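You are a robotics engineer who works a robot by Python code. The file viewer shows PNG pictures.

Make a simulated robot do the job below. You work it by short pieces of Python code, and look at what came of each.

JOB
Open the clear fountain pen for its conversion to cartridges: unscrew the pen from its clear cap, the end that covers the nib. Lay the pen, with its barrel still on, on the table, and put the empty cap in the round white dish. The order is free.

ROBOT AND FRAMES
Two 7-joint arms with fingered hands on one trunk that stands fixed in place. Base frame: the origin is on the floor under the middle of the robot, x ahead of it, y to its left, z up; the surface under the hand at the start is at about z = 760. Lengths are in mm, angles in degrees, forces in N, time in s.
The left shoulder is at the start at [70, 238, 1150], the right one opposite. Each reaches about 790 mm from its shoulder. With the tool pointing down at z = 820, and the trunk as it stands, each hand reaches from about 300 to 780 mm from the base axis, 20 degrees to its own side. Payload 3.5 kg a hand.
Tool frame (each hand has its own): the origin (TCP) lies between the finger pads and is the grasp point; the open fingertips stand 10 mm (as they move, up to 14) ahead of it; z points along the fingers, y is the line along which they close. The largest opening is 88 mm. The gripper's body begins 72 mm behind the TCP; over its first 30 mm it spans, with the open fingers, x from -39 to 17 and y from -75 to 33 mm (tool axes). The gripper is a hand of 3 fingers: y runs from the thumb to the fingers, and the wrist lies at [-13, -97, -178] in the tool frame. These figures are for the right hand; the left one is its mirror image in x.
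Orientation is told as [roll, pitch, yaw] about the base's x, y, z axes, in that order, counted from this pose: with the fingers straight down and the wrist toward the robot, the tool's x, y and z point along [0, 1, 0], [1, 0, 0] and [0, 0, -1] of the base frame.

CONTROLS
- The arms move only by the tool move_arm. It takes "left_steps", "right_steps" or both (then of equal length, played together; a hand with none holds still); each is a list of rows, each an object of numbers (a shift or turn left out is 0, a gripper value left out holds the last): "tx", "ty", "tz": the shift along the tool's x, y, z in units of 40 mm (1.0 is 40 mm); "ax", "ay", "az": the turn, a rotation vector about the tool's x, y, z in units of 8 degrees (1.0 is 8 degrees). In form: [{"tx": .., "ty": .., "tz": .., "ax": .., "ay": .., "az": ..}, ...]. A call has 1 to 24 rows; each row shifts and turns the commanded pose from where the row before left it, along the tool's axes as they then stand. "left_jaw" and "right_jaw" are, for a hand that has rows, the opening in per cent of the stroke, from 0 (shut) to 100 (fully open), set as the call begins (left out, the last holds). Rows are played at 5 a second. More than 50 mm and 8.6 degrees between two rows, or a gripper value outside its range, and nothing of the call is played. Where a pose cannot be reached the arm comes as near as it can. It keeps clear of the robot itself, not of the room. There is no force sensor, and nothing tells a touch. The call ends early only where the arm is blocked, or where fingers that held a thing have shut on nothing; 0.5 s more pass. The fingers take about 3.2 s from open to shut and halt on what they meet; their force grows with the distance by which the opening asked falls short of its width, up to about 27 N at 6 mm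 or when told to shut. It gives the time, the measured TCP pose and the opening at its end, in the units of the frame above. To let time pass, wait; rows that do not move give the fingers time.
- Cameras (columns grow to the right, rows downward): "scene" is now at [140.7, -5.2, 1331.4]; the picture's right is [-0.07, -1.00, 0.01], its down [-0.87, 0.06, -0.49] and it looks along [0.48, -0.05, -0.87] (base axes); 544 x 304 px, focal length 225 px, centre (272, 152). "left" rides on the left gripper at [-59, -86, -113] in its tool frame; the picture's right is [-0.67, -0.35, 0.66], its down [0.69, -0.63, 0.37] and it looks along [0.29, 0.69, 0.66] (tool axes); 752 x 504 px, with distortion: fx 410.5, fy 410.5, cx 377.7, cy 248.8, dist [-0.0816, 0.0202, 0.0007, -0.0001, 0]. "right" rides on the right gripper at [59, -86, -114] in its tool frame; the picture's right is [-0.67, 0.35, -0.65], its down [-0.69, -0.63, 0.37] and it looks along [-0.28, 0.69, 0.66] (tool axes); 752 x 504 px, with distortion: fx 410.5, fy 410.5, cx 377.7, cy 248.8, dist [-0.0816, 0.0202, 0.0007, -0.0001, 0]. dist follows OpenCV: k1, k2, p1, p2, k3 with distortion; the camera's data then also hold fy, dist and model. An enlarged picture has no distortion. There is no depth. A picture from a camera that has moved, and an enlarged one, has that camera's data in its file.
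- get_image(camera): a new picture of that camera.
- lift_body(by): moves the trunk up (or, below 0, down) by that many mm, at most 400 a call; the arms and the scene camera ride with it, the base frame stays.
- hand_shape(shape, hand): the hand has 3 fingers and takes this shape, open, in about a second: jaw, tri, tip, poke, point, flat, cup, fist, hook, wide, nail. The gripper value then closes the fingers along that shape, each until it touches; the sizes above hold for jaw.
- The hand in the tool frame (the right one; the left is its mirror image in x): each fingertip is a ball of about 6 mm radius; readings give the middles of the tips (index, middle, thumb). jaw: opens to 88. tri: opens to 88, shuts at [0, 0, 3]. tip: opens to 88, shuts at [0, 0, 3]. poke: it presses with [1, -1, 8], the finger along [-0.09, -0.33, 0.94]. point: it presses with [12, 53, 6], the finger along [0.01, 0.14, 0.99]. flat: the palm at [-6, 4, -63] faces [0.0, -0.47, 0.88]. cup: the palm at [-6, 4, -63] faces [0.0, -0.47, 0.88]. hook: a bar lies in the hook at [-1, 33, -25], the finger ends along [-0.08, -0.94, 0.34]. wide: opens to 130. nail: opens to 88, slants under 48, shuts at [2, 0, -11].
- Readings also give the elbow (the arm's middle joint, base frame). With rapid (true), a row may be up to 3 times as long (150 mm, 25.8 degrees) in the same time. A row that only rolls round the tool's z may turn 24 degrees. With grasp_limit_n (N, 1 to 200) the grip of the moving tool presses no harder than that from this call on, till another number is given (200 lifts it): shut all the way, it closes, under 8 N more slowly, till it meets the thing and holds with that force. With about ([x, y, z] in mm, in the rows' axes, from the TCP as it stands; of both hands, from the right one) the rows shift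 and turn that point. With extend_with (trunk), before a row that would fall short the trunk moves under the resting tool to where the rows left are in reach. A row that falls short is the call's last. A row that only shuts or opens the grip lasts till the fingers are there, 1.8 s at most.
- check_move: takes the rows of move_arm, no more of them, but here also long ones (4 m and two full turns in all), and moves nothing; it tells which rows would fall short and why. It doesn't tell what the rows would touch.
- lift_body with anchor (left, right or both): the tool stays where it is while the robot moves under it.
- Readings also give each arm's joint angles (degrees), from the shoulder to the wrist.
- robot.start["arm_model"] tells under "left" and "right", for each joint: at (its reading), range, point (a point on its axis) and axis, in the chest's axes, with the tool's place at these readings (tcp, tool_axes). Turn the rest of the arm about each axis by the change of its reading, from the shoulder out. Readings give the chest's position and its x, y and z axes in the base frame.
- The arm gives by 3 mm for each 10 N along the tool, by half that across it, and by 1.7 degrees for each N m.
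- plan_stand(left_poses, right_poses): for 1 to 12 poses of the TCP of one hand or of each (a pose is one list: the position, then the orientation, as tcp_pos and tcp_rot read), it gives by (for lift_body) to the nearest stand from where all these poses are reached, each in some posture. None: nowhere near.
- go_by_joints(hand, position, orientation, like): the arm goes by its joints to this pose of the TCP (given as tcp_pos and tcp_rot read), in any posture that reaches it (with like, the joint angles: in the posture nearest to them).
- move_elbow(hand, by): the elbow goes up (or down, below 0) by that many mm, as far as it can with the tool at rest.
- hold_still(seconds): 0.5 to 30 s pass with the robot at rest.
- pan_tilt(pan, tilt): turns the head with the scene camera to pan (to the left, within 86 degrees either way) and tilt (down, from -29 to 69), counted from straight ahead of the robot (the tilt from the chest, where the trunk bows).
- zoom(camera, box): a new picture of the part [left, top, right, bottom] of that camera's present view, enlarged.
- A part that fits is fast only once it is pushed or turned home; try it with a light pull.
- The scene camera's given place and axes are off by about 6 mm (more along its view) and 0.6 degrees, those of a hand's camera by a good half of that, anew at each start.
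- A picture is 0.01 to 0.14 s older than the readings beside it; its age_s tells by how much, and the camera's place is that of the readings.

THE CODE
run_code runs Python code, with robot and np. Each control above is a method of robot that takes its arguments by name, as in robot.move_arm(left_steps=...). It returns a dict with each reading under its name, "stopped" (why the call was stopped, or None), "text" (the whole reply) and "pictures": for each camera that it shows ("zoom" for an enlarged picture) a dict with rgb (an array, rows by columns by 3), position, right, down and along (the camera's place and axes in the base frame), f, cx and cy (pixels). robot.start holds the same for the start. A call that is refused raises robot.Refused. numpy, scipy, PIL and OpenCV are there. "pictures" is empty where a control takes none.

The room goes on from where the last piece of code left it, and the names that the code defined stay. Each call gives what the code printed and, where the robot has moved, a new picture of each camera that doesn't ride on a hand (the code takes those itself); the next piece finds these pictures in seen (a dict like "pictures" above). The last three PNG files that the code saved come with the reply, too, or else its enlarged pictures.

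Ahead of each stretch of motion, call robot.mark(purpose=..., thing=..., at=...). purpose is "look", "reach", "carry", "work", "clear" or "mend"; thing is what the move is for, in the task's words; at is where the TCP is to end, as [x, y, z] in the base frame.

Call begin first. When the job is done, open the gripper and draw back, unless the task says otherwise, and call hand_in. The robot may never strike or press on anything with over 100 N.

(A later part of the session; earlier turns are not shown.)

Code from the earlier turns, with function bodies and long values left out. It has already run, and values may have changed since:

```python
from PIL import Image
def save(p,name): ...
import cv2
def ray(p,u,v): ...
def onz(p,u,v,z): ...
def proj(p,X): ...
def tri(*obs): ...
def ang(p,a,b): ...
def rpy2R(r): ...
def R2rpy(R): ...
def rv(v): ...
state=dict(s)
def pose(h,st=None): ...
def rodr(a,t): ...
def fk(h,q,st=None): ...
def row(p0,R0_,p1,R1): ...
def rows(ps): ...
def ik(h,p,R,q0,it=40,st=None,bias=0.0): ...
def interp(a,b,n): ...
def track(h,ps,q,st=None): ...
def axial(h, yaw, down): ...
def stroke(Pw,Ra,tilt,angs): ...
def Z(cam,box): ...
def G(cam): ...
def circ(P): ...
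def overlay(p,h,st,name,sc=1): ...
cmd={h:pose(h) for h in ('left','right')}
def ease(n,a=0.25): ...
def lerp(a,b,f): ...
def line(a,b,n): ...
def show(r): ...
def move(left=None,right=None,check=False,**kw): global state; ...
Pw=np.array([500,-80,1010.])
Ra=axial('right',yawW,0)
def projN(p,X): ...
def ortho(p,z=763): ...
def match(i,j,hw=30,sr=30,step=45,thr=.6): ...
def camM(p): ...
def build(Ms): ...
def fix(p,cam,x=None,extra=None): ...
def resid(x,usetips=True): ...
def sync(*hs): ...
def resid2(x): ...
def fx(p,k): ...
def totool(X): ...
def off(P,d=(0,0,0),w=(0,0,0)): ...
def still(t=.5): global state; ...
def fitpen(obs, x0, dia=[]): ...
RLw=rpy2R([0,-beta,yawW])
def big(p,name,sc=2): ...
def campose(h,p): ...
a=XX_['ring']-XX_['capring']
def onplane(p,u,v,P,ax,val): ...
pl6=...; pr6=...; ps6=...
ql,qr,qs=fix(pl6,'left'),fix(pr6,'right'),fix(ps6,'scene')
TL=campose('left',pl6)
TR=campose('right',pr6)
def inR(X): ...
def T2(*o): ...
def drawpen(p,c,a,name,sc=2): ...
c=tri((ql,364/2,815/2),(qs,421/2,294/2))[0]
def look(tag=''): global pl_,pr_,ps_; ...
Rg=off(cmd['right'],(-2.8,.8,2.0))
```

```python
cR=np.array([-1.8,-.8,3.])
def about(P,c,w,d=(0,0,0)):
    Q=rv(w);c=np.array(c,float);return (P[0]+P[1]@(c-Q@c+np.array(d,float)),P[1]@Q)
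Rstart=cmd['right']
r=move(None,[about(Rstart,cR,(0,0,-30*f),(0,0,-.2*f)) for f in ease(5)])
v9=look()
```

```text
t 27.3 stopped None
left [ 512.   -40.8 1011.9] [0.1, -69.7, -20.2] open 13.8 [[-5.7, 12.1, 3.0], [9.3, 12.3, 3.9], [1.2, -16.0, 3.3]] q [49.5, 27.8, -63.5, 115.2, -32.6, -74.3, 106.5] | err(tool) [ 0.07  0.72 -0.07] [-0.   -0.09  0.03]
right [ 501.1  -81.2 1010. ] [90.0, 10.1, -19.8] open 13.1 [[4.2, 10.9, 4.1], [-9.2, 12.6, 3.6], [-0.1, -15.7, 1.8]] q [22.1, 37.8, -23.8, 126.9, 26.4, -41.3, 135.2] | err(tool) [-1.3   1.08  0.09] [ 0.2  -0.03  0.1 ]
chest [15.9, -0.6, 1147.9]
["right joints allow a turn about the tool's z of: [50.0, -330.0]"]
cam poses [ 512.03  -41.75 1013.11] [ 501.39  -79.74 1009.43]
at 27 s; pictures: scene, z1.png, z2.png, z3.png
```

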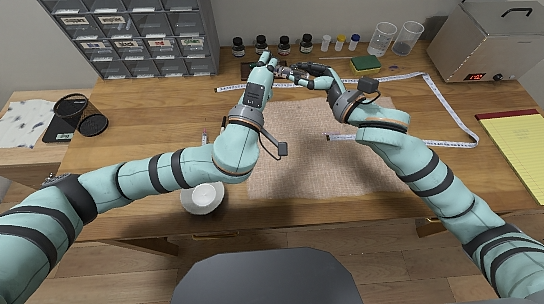

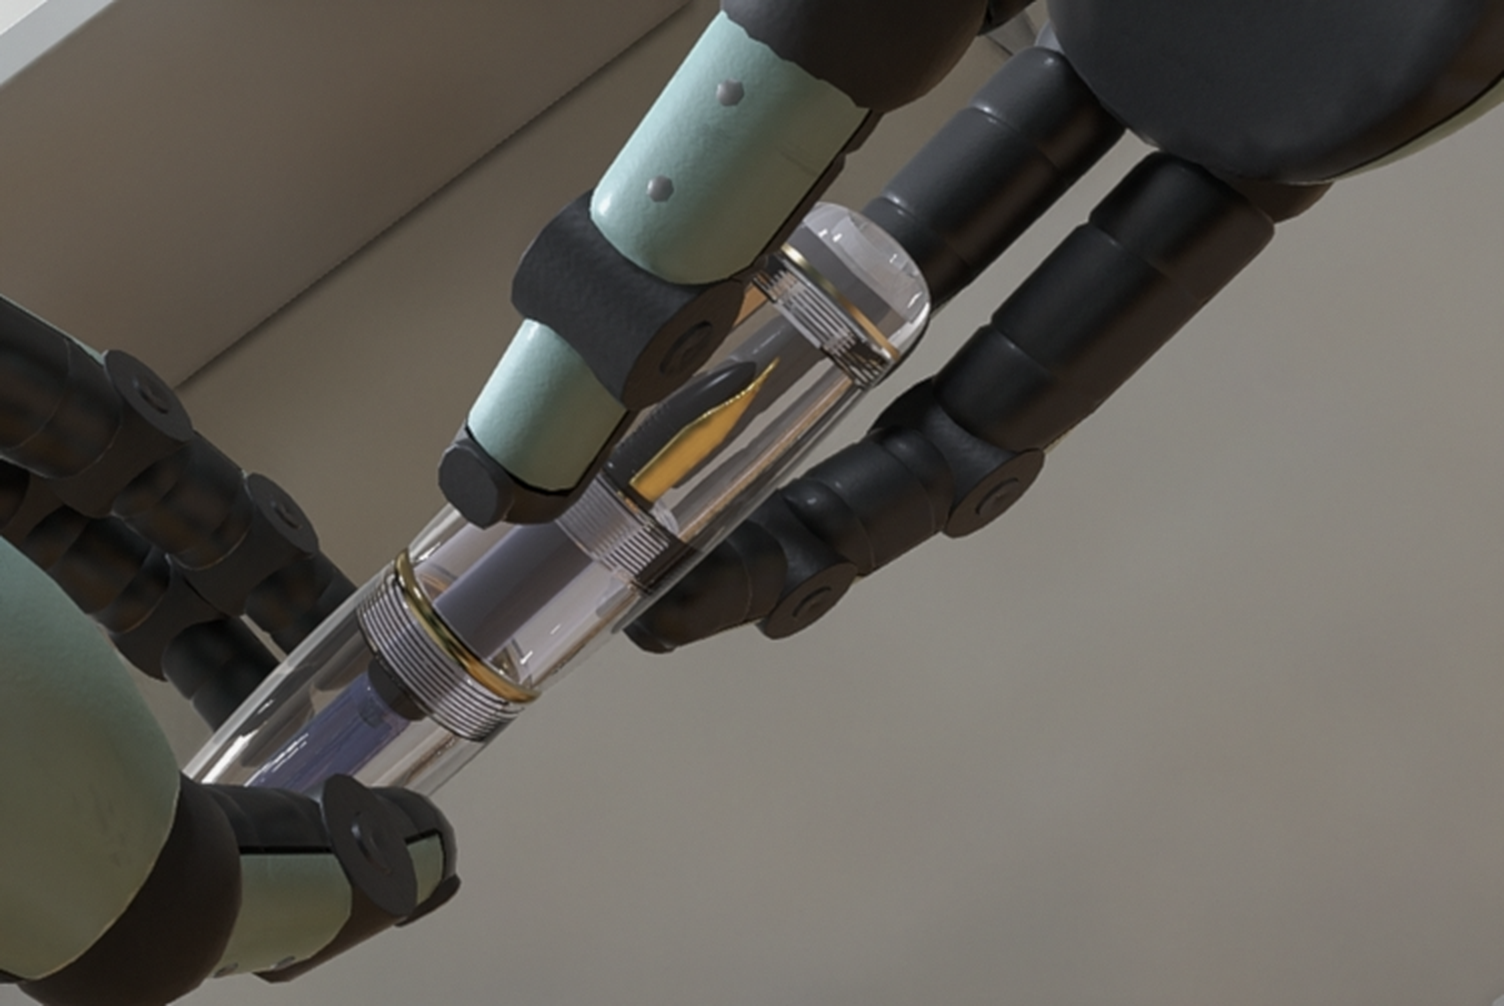

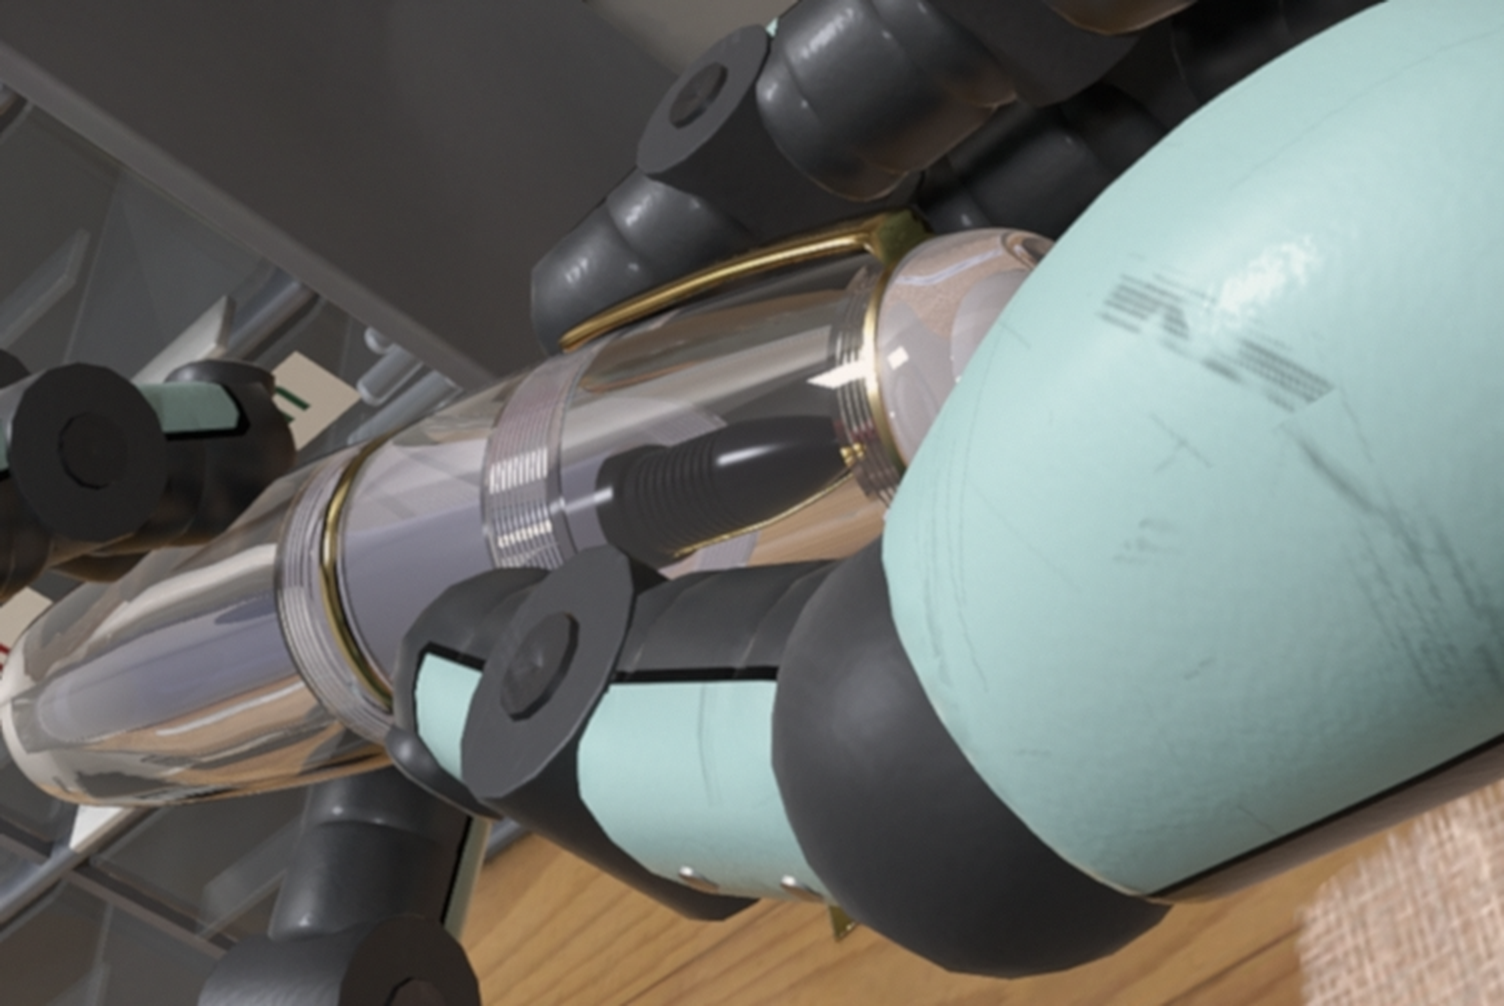

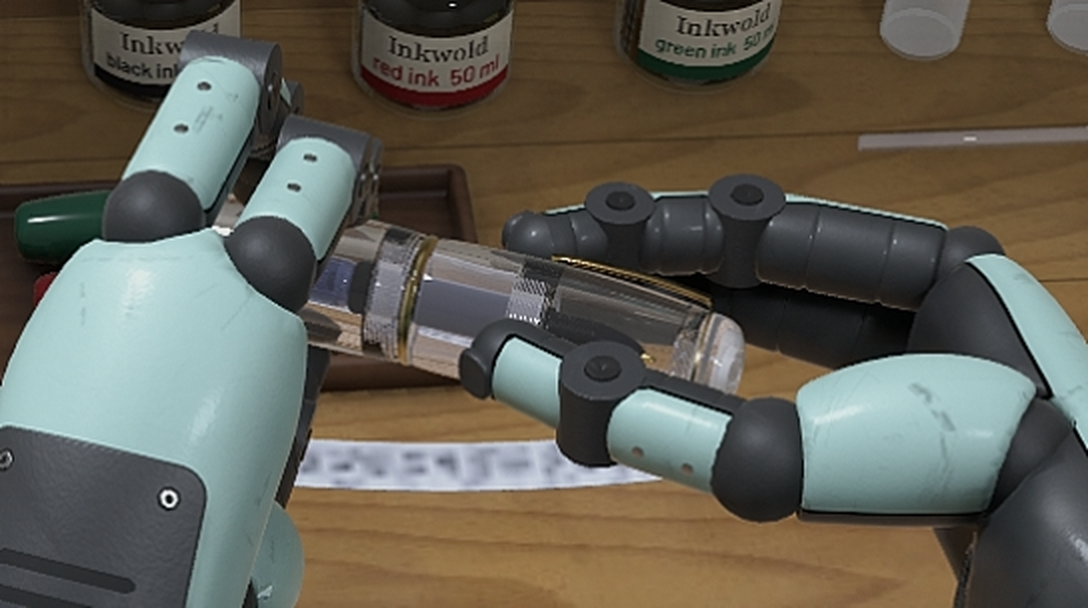

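```python
P0=cmd['right']
Rp=[about(P0,cR,(0,0,-150*f),(0,0,-1.0*f)) for f in ease(20,.12)]
Rp=[(p+np.array([0,0,.5])*min(1,(i+1)/5),R) for i,(p,R) in enumerate(Rp)]
if move(None,Rp,check=True):
    r=move(None,Rp)
    v10=look()
```

```text
right_steps 20 max mm 0.33520410862439065 max deg 8.211678832116808
every row is in reach
right fingertips at the last pose, as now bent (base frame): [[488.0, -73.0, 1010.0], [496.0, -76.0, 1022.0], [510.0, -83.0, 997.0]]
t 31.5 stopped None
left [ 512.3  -41.  1011.6] [0.1, -69.7, -20.1] open 13.6 [[-5.5, 13.5, 3.7], [9.0, 13.3, 4.4], [-1.5, -15.7, 2.0]] q [49.4, 27.7, -63.6, 115.0, -32.8, -74.3, 106.6] | err(tool) [-0.02  0.56  0.37] [0. 0. 0.]
right [ 498.6  -80.9 1006.8] [-90.2, -40.2, 160.2] open 11.1 [[5.2, 10.3, 3.8], [-10.3, 10.3, 4.4], [-1.3, -15.6, 1.8]] q [37.9, 30.9, -18.1, 79.8, -57.8, 91.0, 11.2] | err(tool) [ 1.24 -2.68  0.52] [-0.15 -0.07  0.2 ]
chest [15.8, -1.0, 1148.0]
["right joints allow a turn about the tool's z of: [200.0, -180.0]"]
cam poses [ 512.43  -41.93 1012.79] [ 498.03  -80.09 1008.05]
at 32 s; pictures: scene, z1.png, z2.png, z3.png
```

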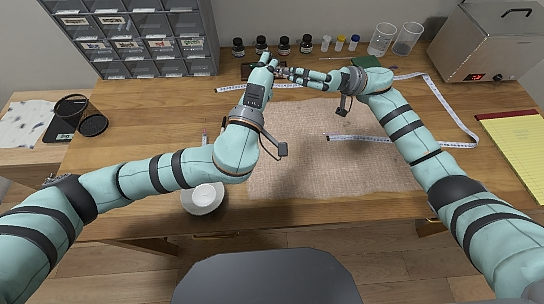

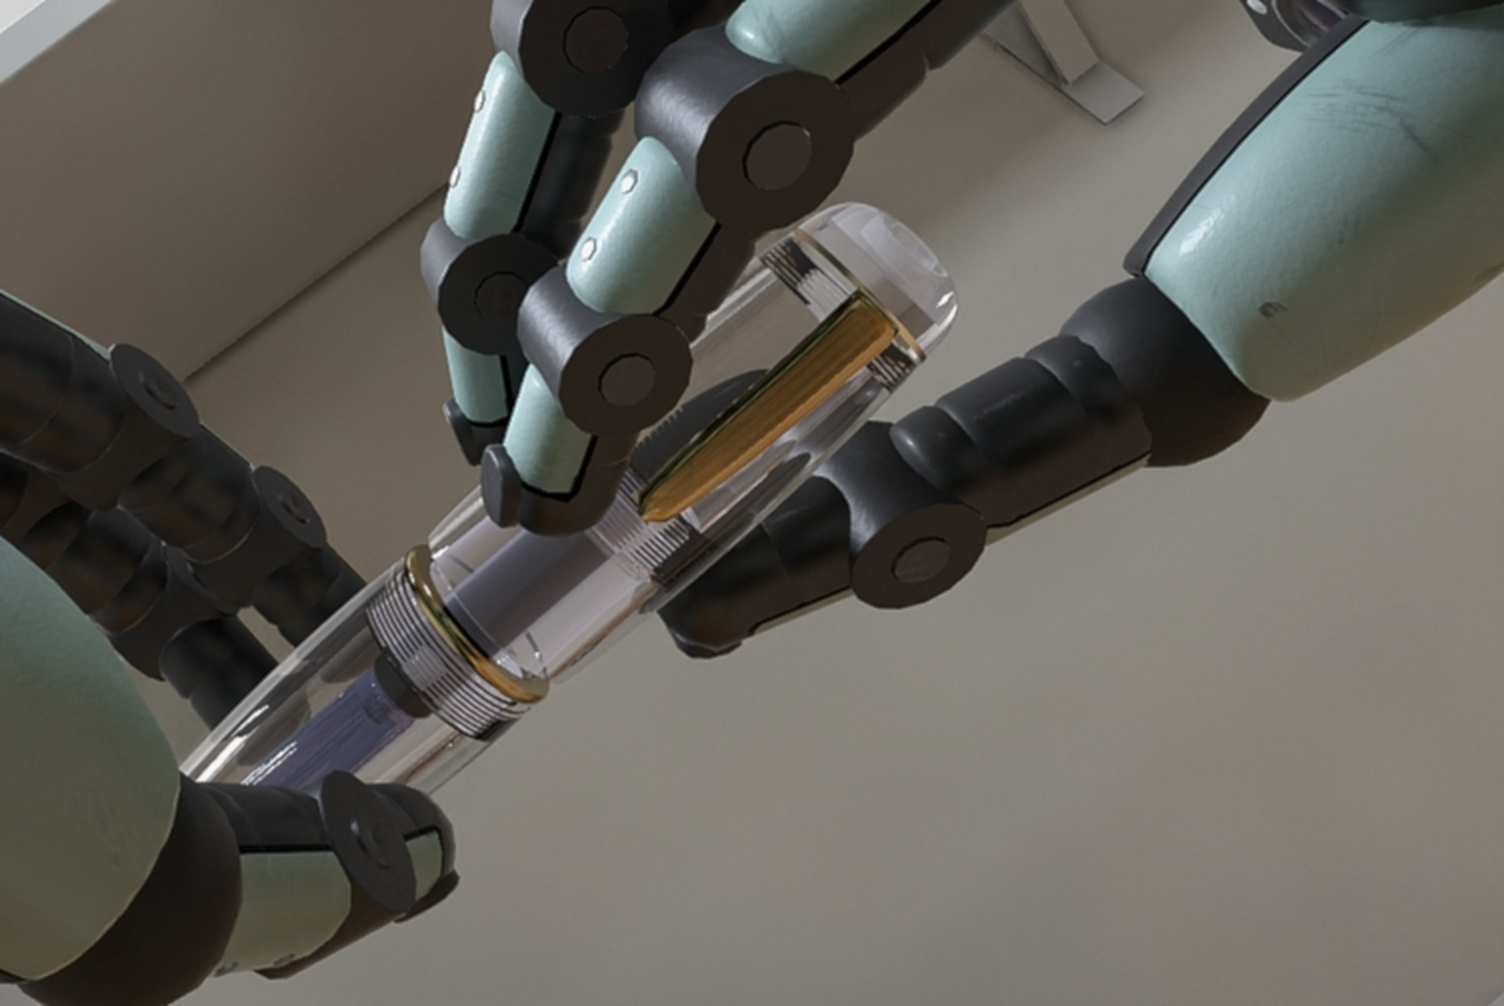

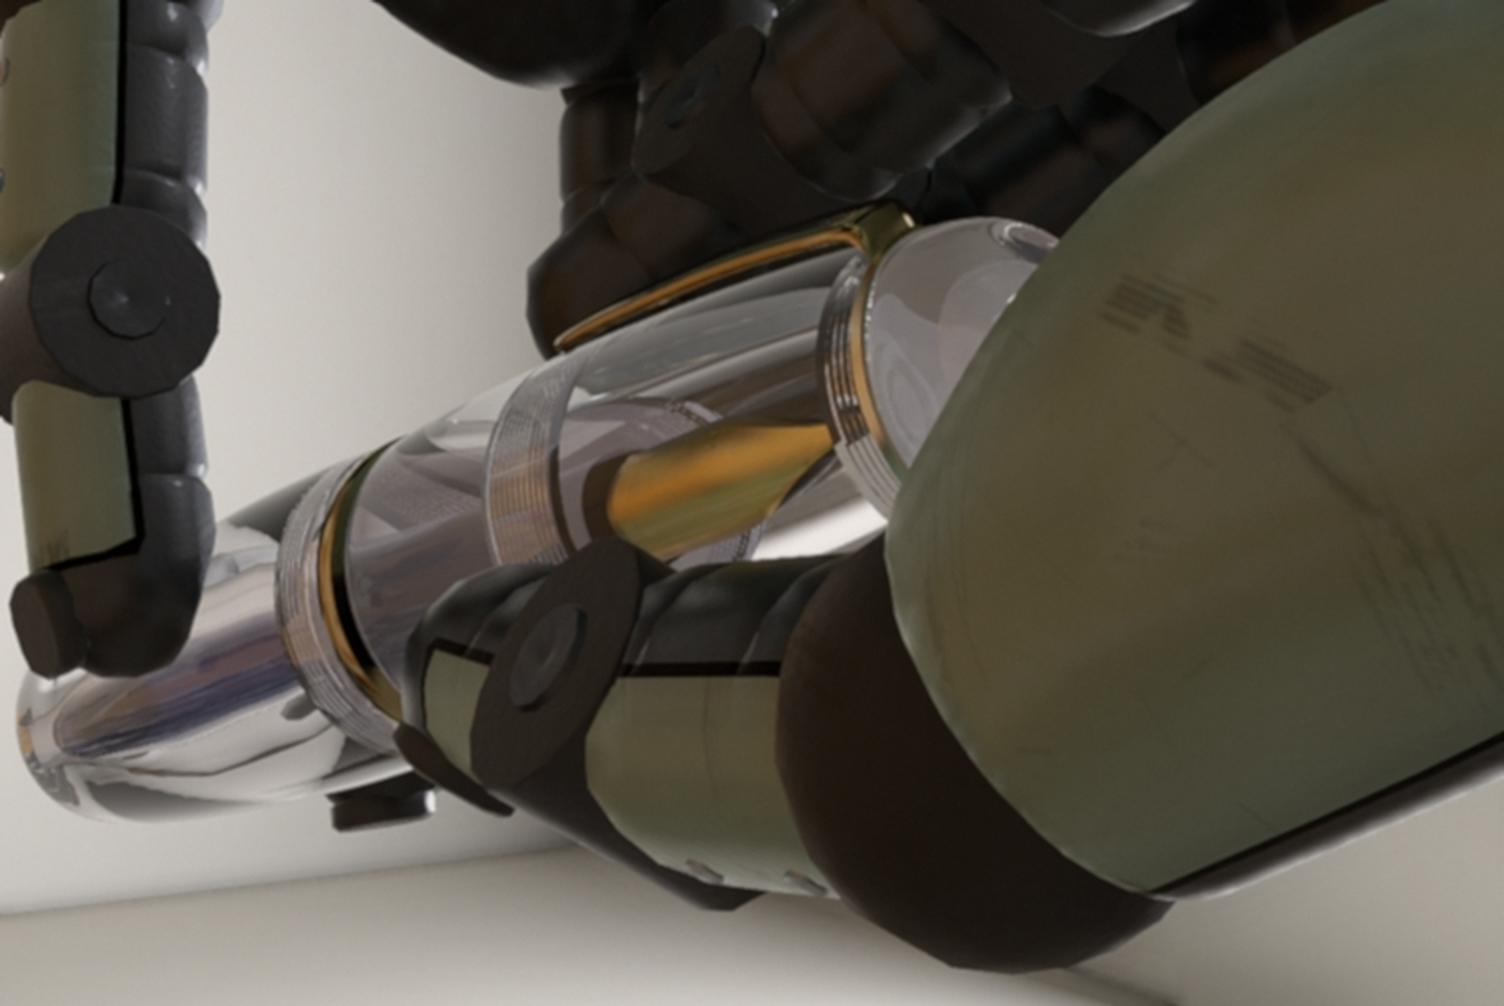

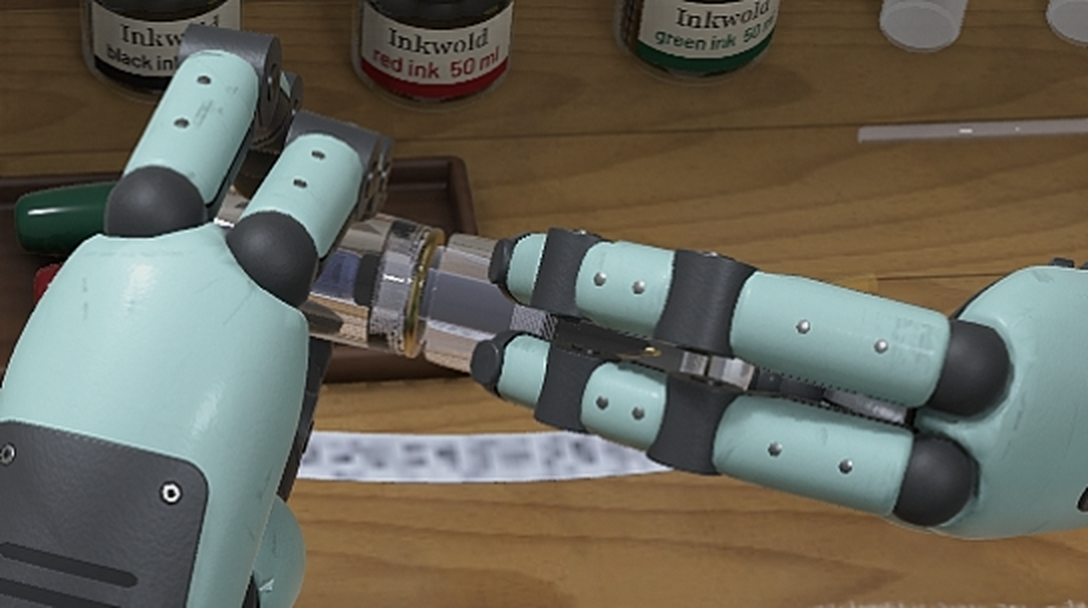

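```python
g10=Z('left',[385,240,511,324])
P0=cmd['right']
Rp=[about(P0,cR,(0,0,-110*f),(0,0,-1.4*f)) for f in ease(15,.14)]
if move(None,Rp,check=True):
    r=move(None,Rp)
    v11=look()
    g11=Z('left',[385,240,511,324])
    Image.fromarray(np.hstack([g10['rgb'],g11['rgb']])).save('z2.png')
```

```text
right_steps 15 max mm 0.29837843038344075 max deg 8.14527503526095
every row is in reach
right fingertips at the last pose, as now bent (base frame): [[503.0, -80.0, 994.0], [489.0, -75.0, 1000.0], [506.0, -83.0, 1021.0]]
t 35.1 stopped None
left [ 512.3  -41.1 1011.7] [0.2, -69.7, -20.2] open 14.1 [[-5.5, 13.5, 3.7], [9.0, 13.3, 4.4], [0.3, -16.1, 1.6]] q [49.4, 27.7, -63.5, 115.1, -32.8, -74.3, 106.6] | err(tool) [-0.11  0.67  0.36] [-0.    0.01  0.03]
right [ 500.9  -83.  1006.4] [-90.7, 70.1, 159.3] open 11.8 [[5.2, 10.3, 3.8], [-8.7, 10.9, 3.4], [1.5, -15.1, 1.9]] q [45.4, 51.0, -26.0, 107.9, -102.5, 77.7, -36.3] | err(tool) [1.77 2.09 0.73] [ 0.24 -0.04 -0.1 ]
chest [15.8, -1.3, 1148.0]
["right joints allow a turn about the tool's z of: [310.0, -70.0]"]
cam poses [ 512.42  -42.03 1012.93] [ 500.57  -82.4  1007.22]
at 35 s; pictures: scene, z1.png, z3.png, z2.png
```

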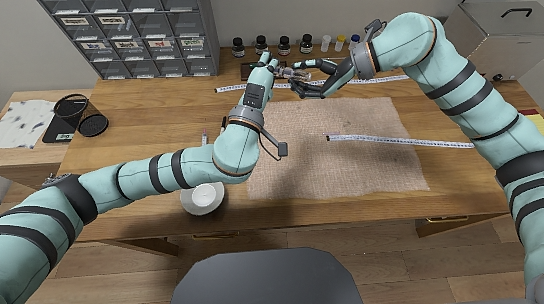

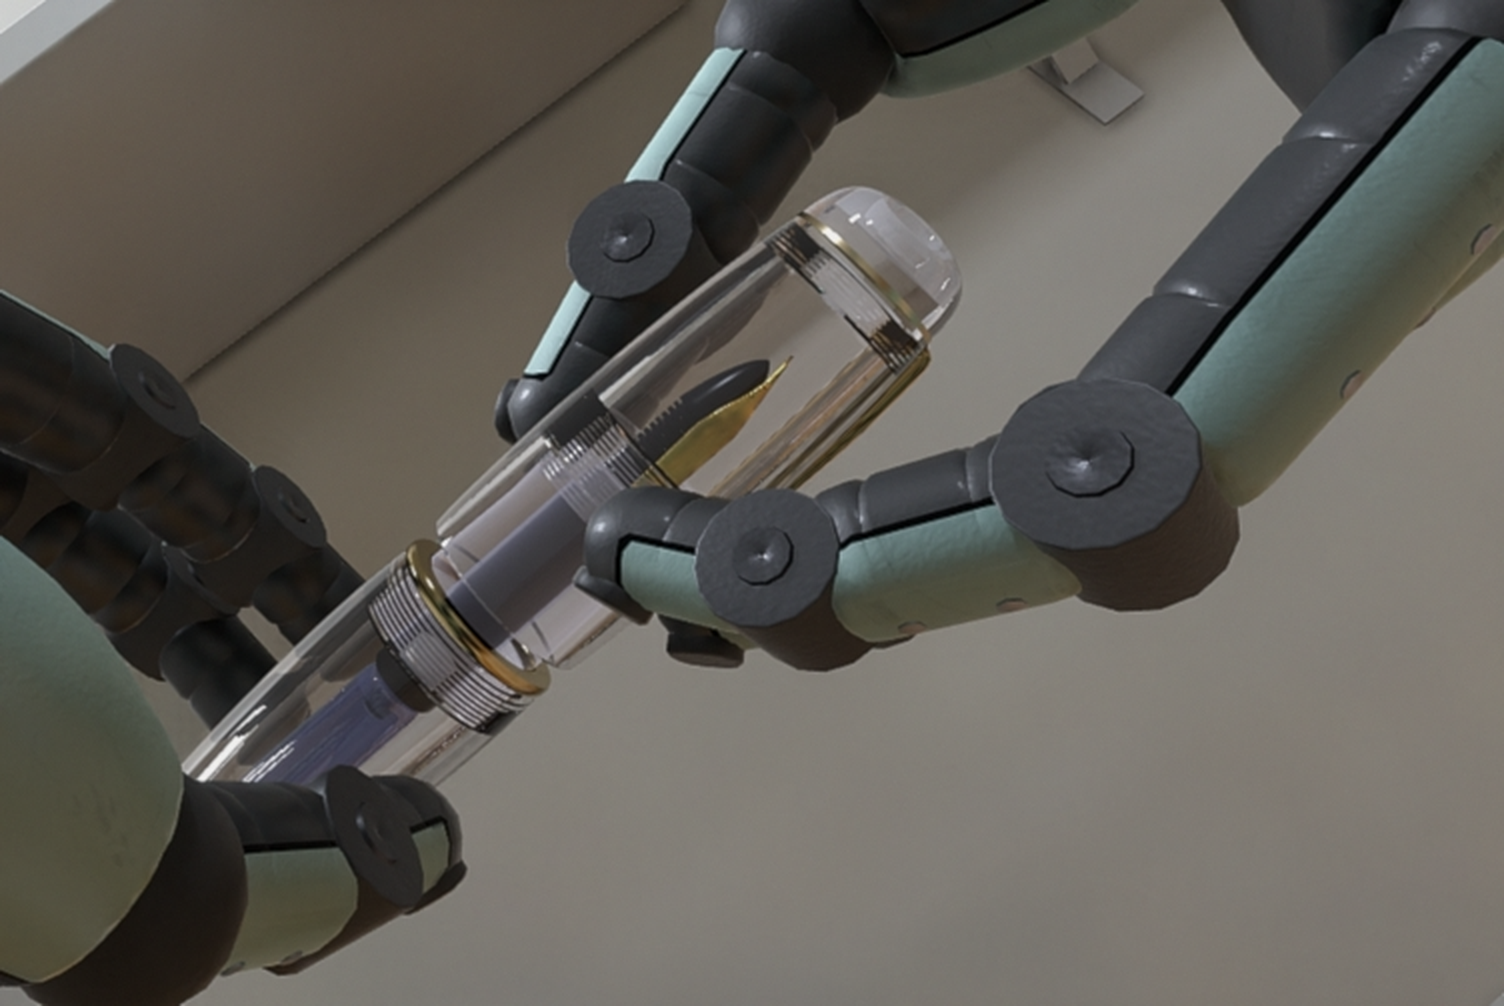

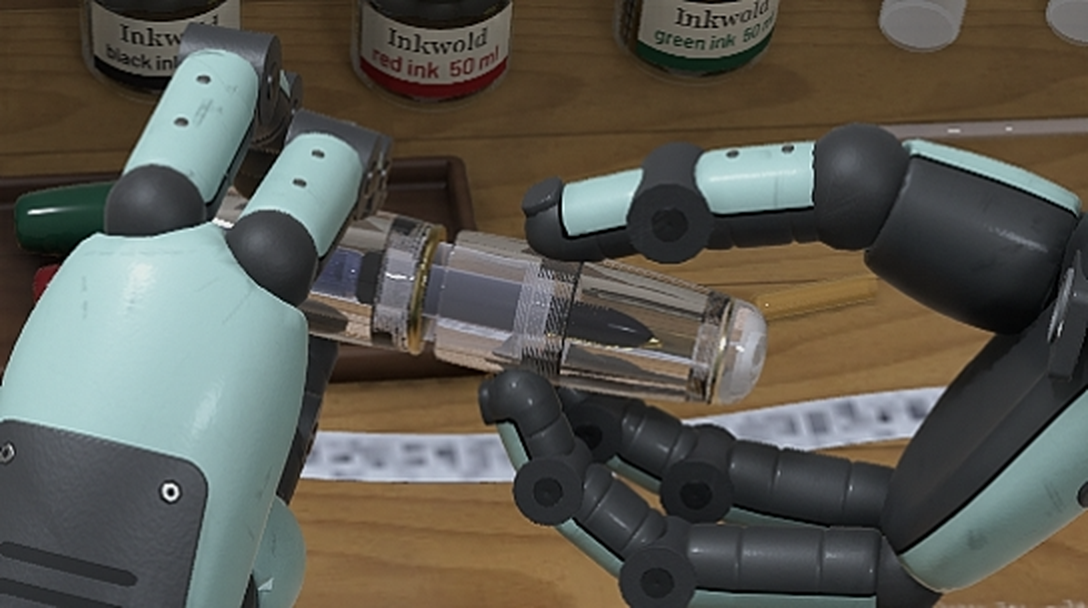

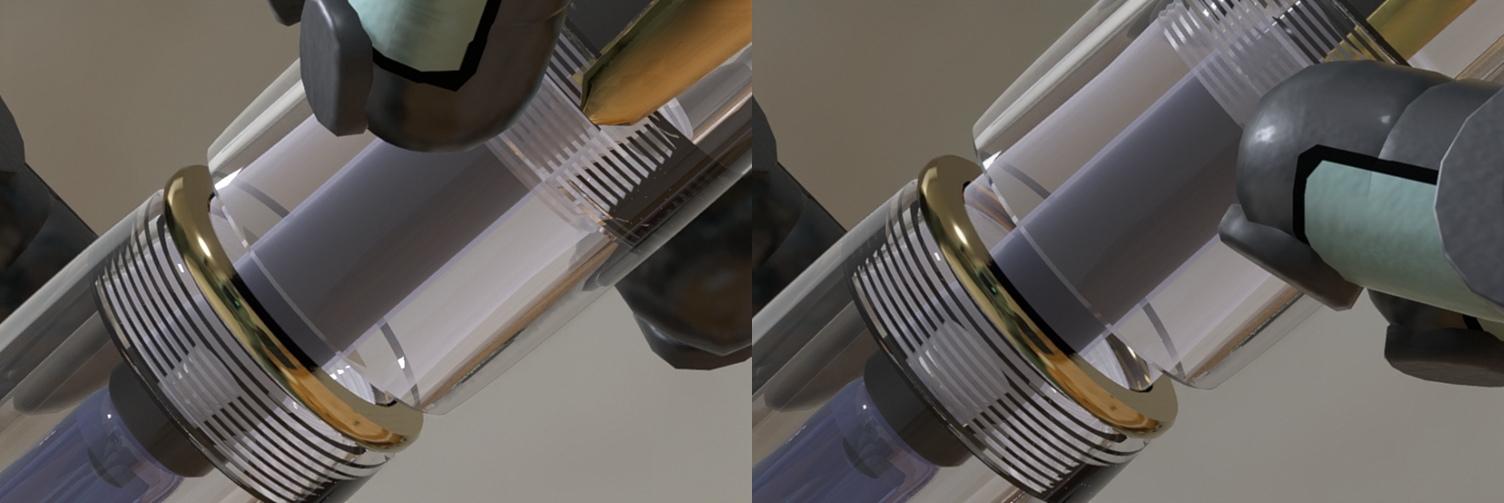

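```python
cL=np.array([0,-1.2,2.8])
cmd['left']=((pose('left')[0]+campose('left',pl_)[0])/2,RLw)
P0=cmd['right'];Q0=cmd['left'];fs=ease(11,.2)
Rp=[about(P0,cR,(0,0,-60*f),(0,0,-1.3*f)) for f in fs]
Lp=[about(Q0,cL,(70*f,0,0)) for f in fs]
if move(Lp,Rp,check=True):
    r=move(Lp,Rp)
    v12=look()
    g12=Z('left',[385,240,511,324])
    Image.fromarray(np.hstack([g11['rgb'],g12['rgb']])).save('z3.png')
```

```text
left_steps 11 max mm 0.39489149576696575 max deg 7.432432432432447
right_steps 11 max mm 0.25878848822089034 max deg 6.37065637065638
every row is in reach
left fingertips at the last pose, as now bent (base frame): [[526.0, -52.0, 1008.0], [531.0, -38.0, 1008.0], [500.0, -37.0, 1010.0]]
right fingertips at the last pose, as now bent (base frame): [[513.0, -85.0, 1004.0], [502.0, -82.0, 994.0], [493.0, -79.0, 1021.0]]
t 37.7 stopped None
left [ 516.2  -42.9 1012.7] [-0.2, 0.2, -20.2] open 13.7 [[-5.5, 13.5, 3.7], [9.0, 13.3, 4.4], [-0.3, -15.9, 1.4]] q [69.6, 12.4, -33.2, 99.1, 76.8, -131.0, 89.1] | err(tool) [0.06 0.64 0.33] [ 0.2 -0.2  0.2]
right [ 502.3  -84.7 1009.9] [90.0, 50.0, -19.8] open 13.2 [[5.6, 10.1, 3.3], [-9.5, 12.0, 4.6], [-1.7, -14.8, 1.9]] q [38.2, 56.0, -32.1, 127.4, -149.3, 55.2, -37.1] | err(tool) [1.19 2.28 0.92] [ 0.13 -0.15 -0.  ]
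chest [15.9, -0.4, 1148.2]
["left joints allow a turn about the tool's z of: [130.0, -80.0]", "right joints allow a turn about the tool's z of: [360.0, -10.0]"]
cam poses [ 514.9   -41.54 1012.49] [ 501.31  -85.02 1008.06]
at 38 s; pictures: scene, z1.png, z2.png, z3.png
```

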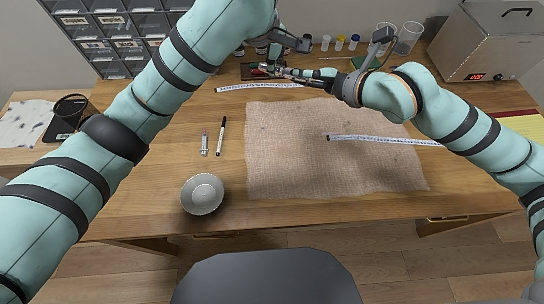

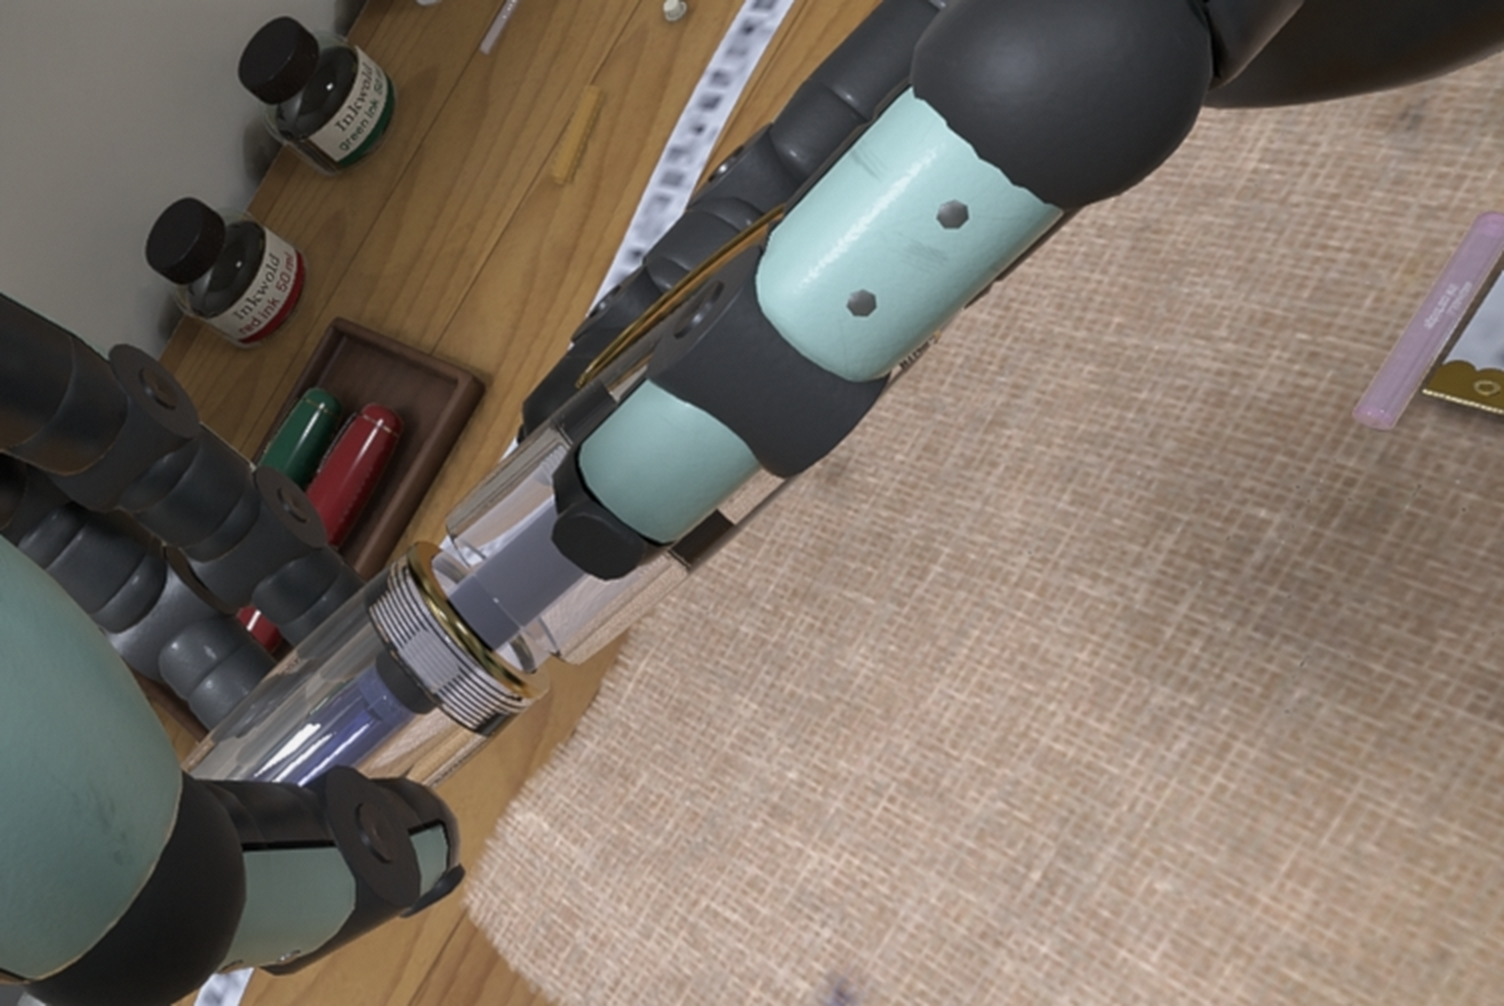

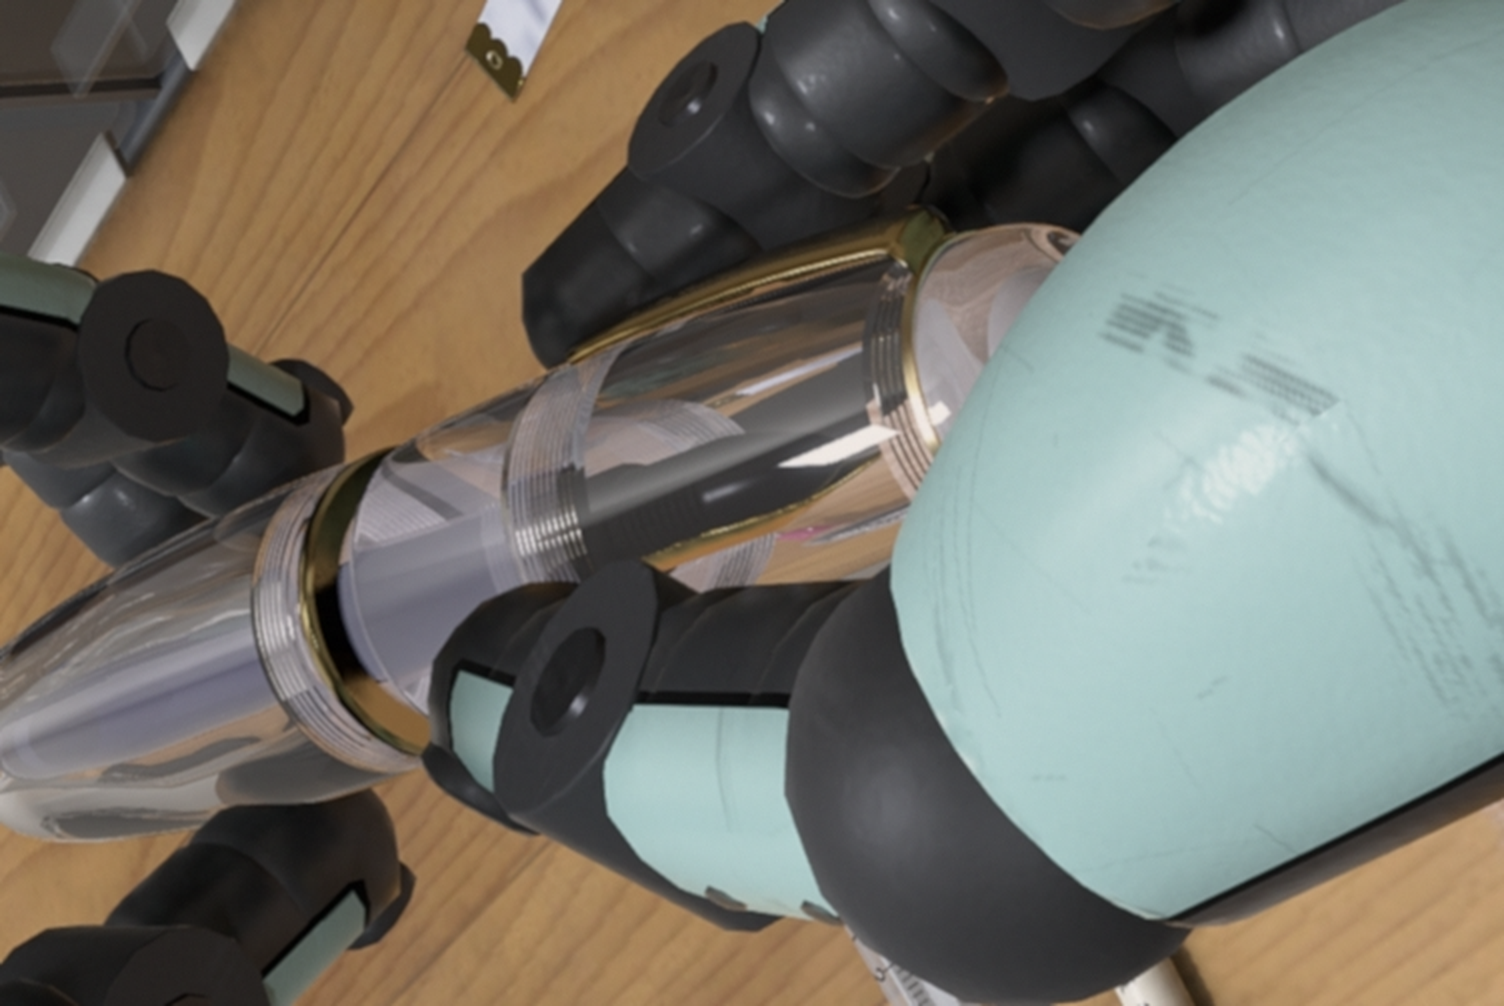

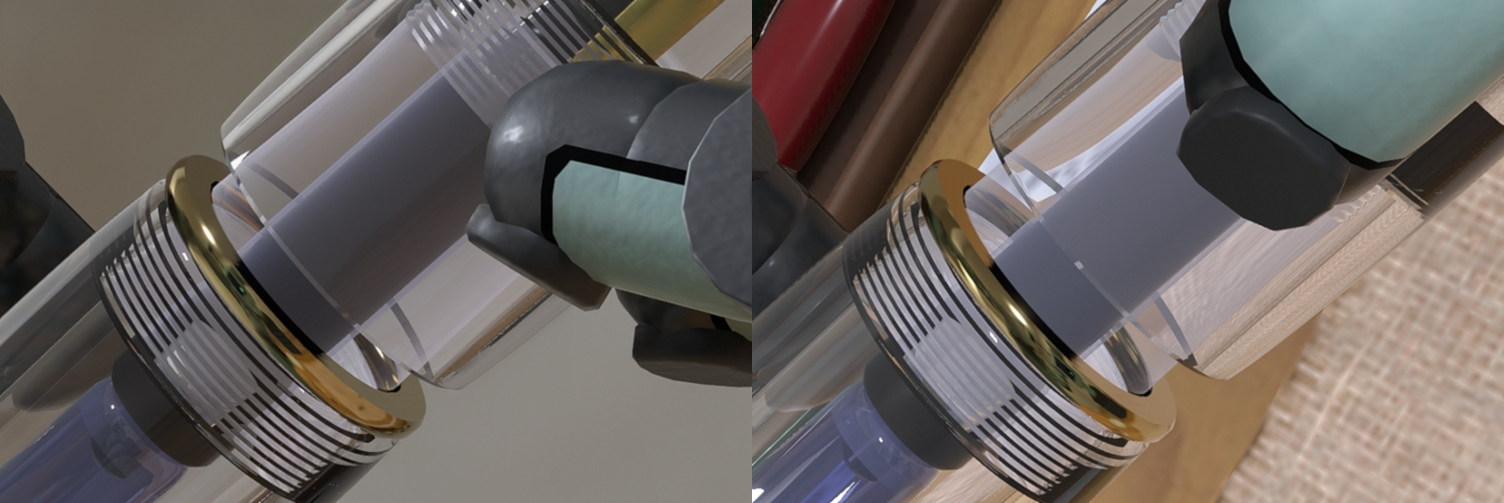

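```python
P0=cmd['right']
r=move([cmd['left']]*2,[off(P0,(0,0,-1)),off(P0,(0,0,-2))],grasp_limit_n=11)
v13=look()
g13=Z('left',[385,240,511,324])
Image.fromarray(np.hstack([g12['rgb'],g13['rgb']])).save('z1.png')
```

```text
t 38.9 stopped None
left [ 516.1  -43.3 1012.7] [-0.1, 0.1, -20.2] open 14.4 [[-5.8, 13.3, 3.8], [9.5, 13.7, 3.4], [-0.7, -16.5, 2.3]] q [69.6, 12.4, -33.3, 99.1, 76.7, -130.9, 89.0] | err(tool) [-0.35  0.69  0.33] [ 0.1 -0.1  0.2]
right [ 500.6  -85.6 1009.4] [90.0, 50.1, -19.7] open 12.9 [[4.8, 11.5, 4.2], [-9.5, 12.0, 4.6], [1.9, -15.9, 1.6]] q [38.0, 56.2, -31.9, 127.5, -149.0, 55.1, -37.1] | err(tool) [-0.12  1.83  1.49] [ 0.19 -0.23  0.1 ]
chest [15.9, -0.5, 1148.2]
["left joints allow a turn about the tool's z of: [130.0, -80.0]", "right joints allow a turn about the tool's z of: [360.0, -20.0]"]
cam poses [ 514.81  -42.08 1012.56] [ 499.65  -86.7  1008.7 ]
at 39 s; pictures: scene, z2.png, z3.png, z1.png
```

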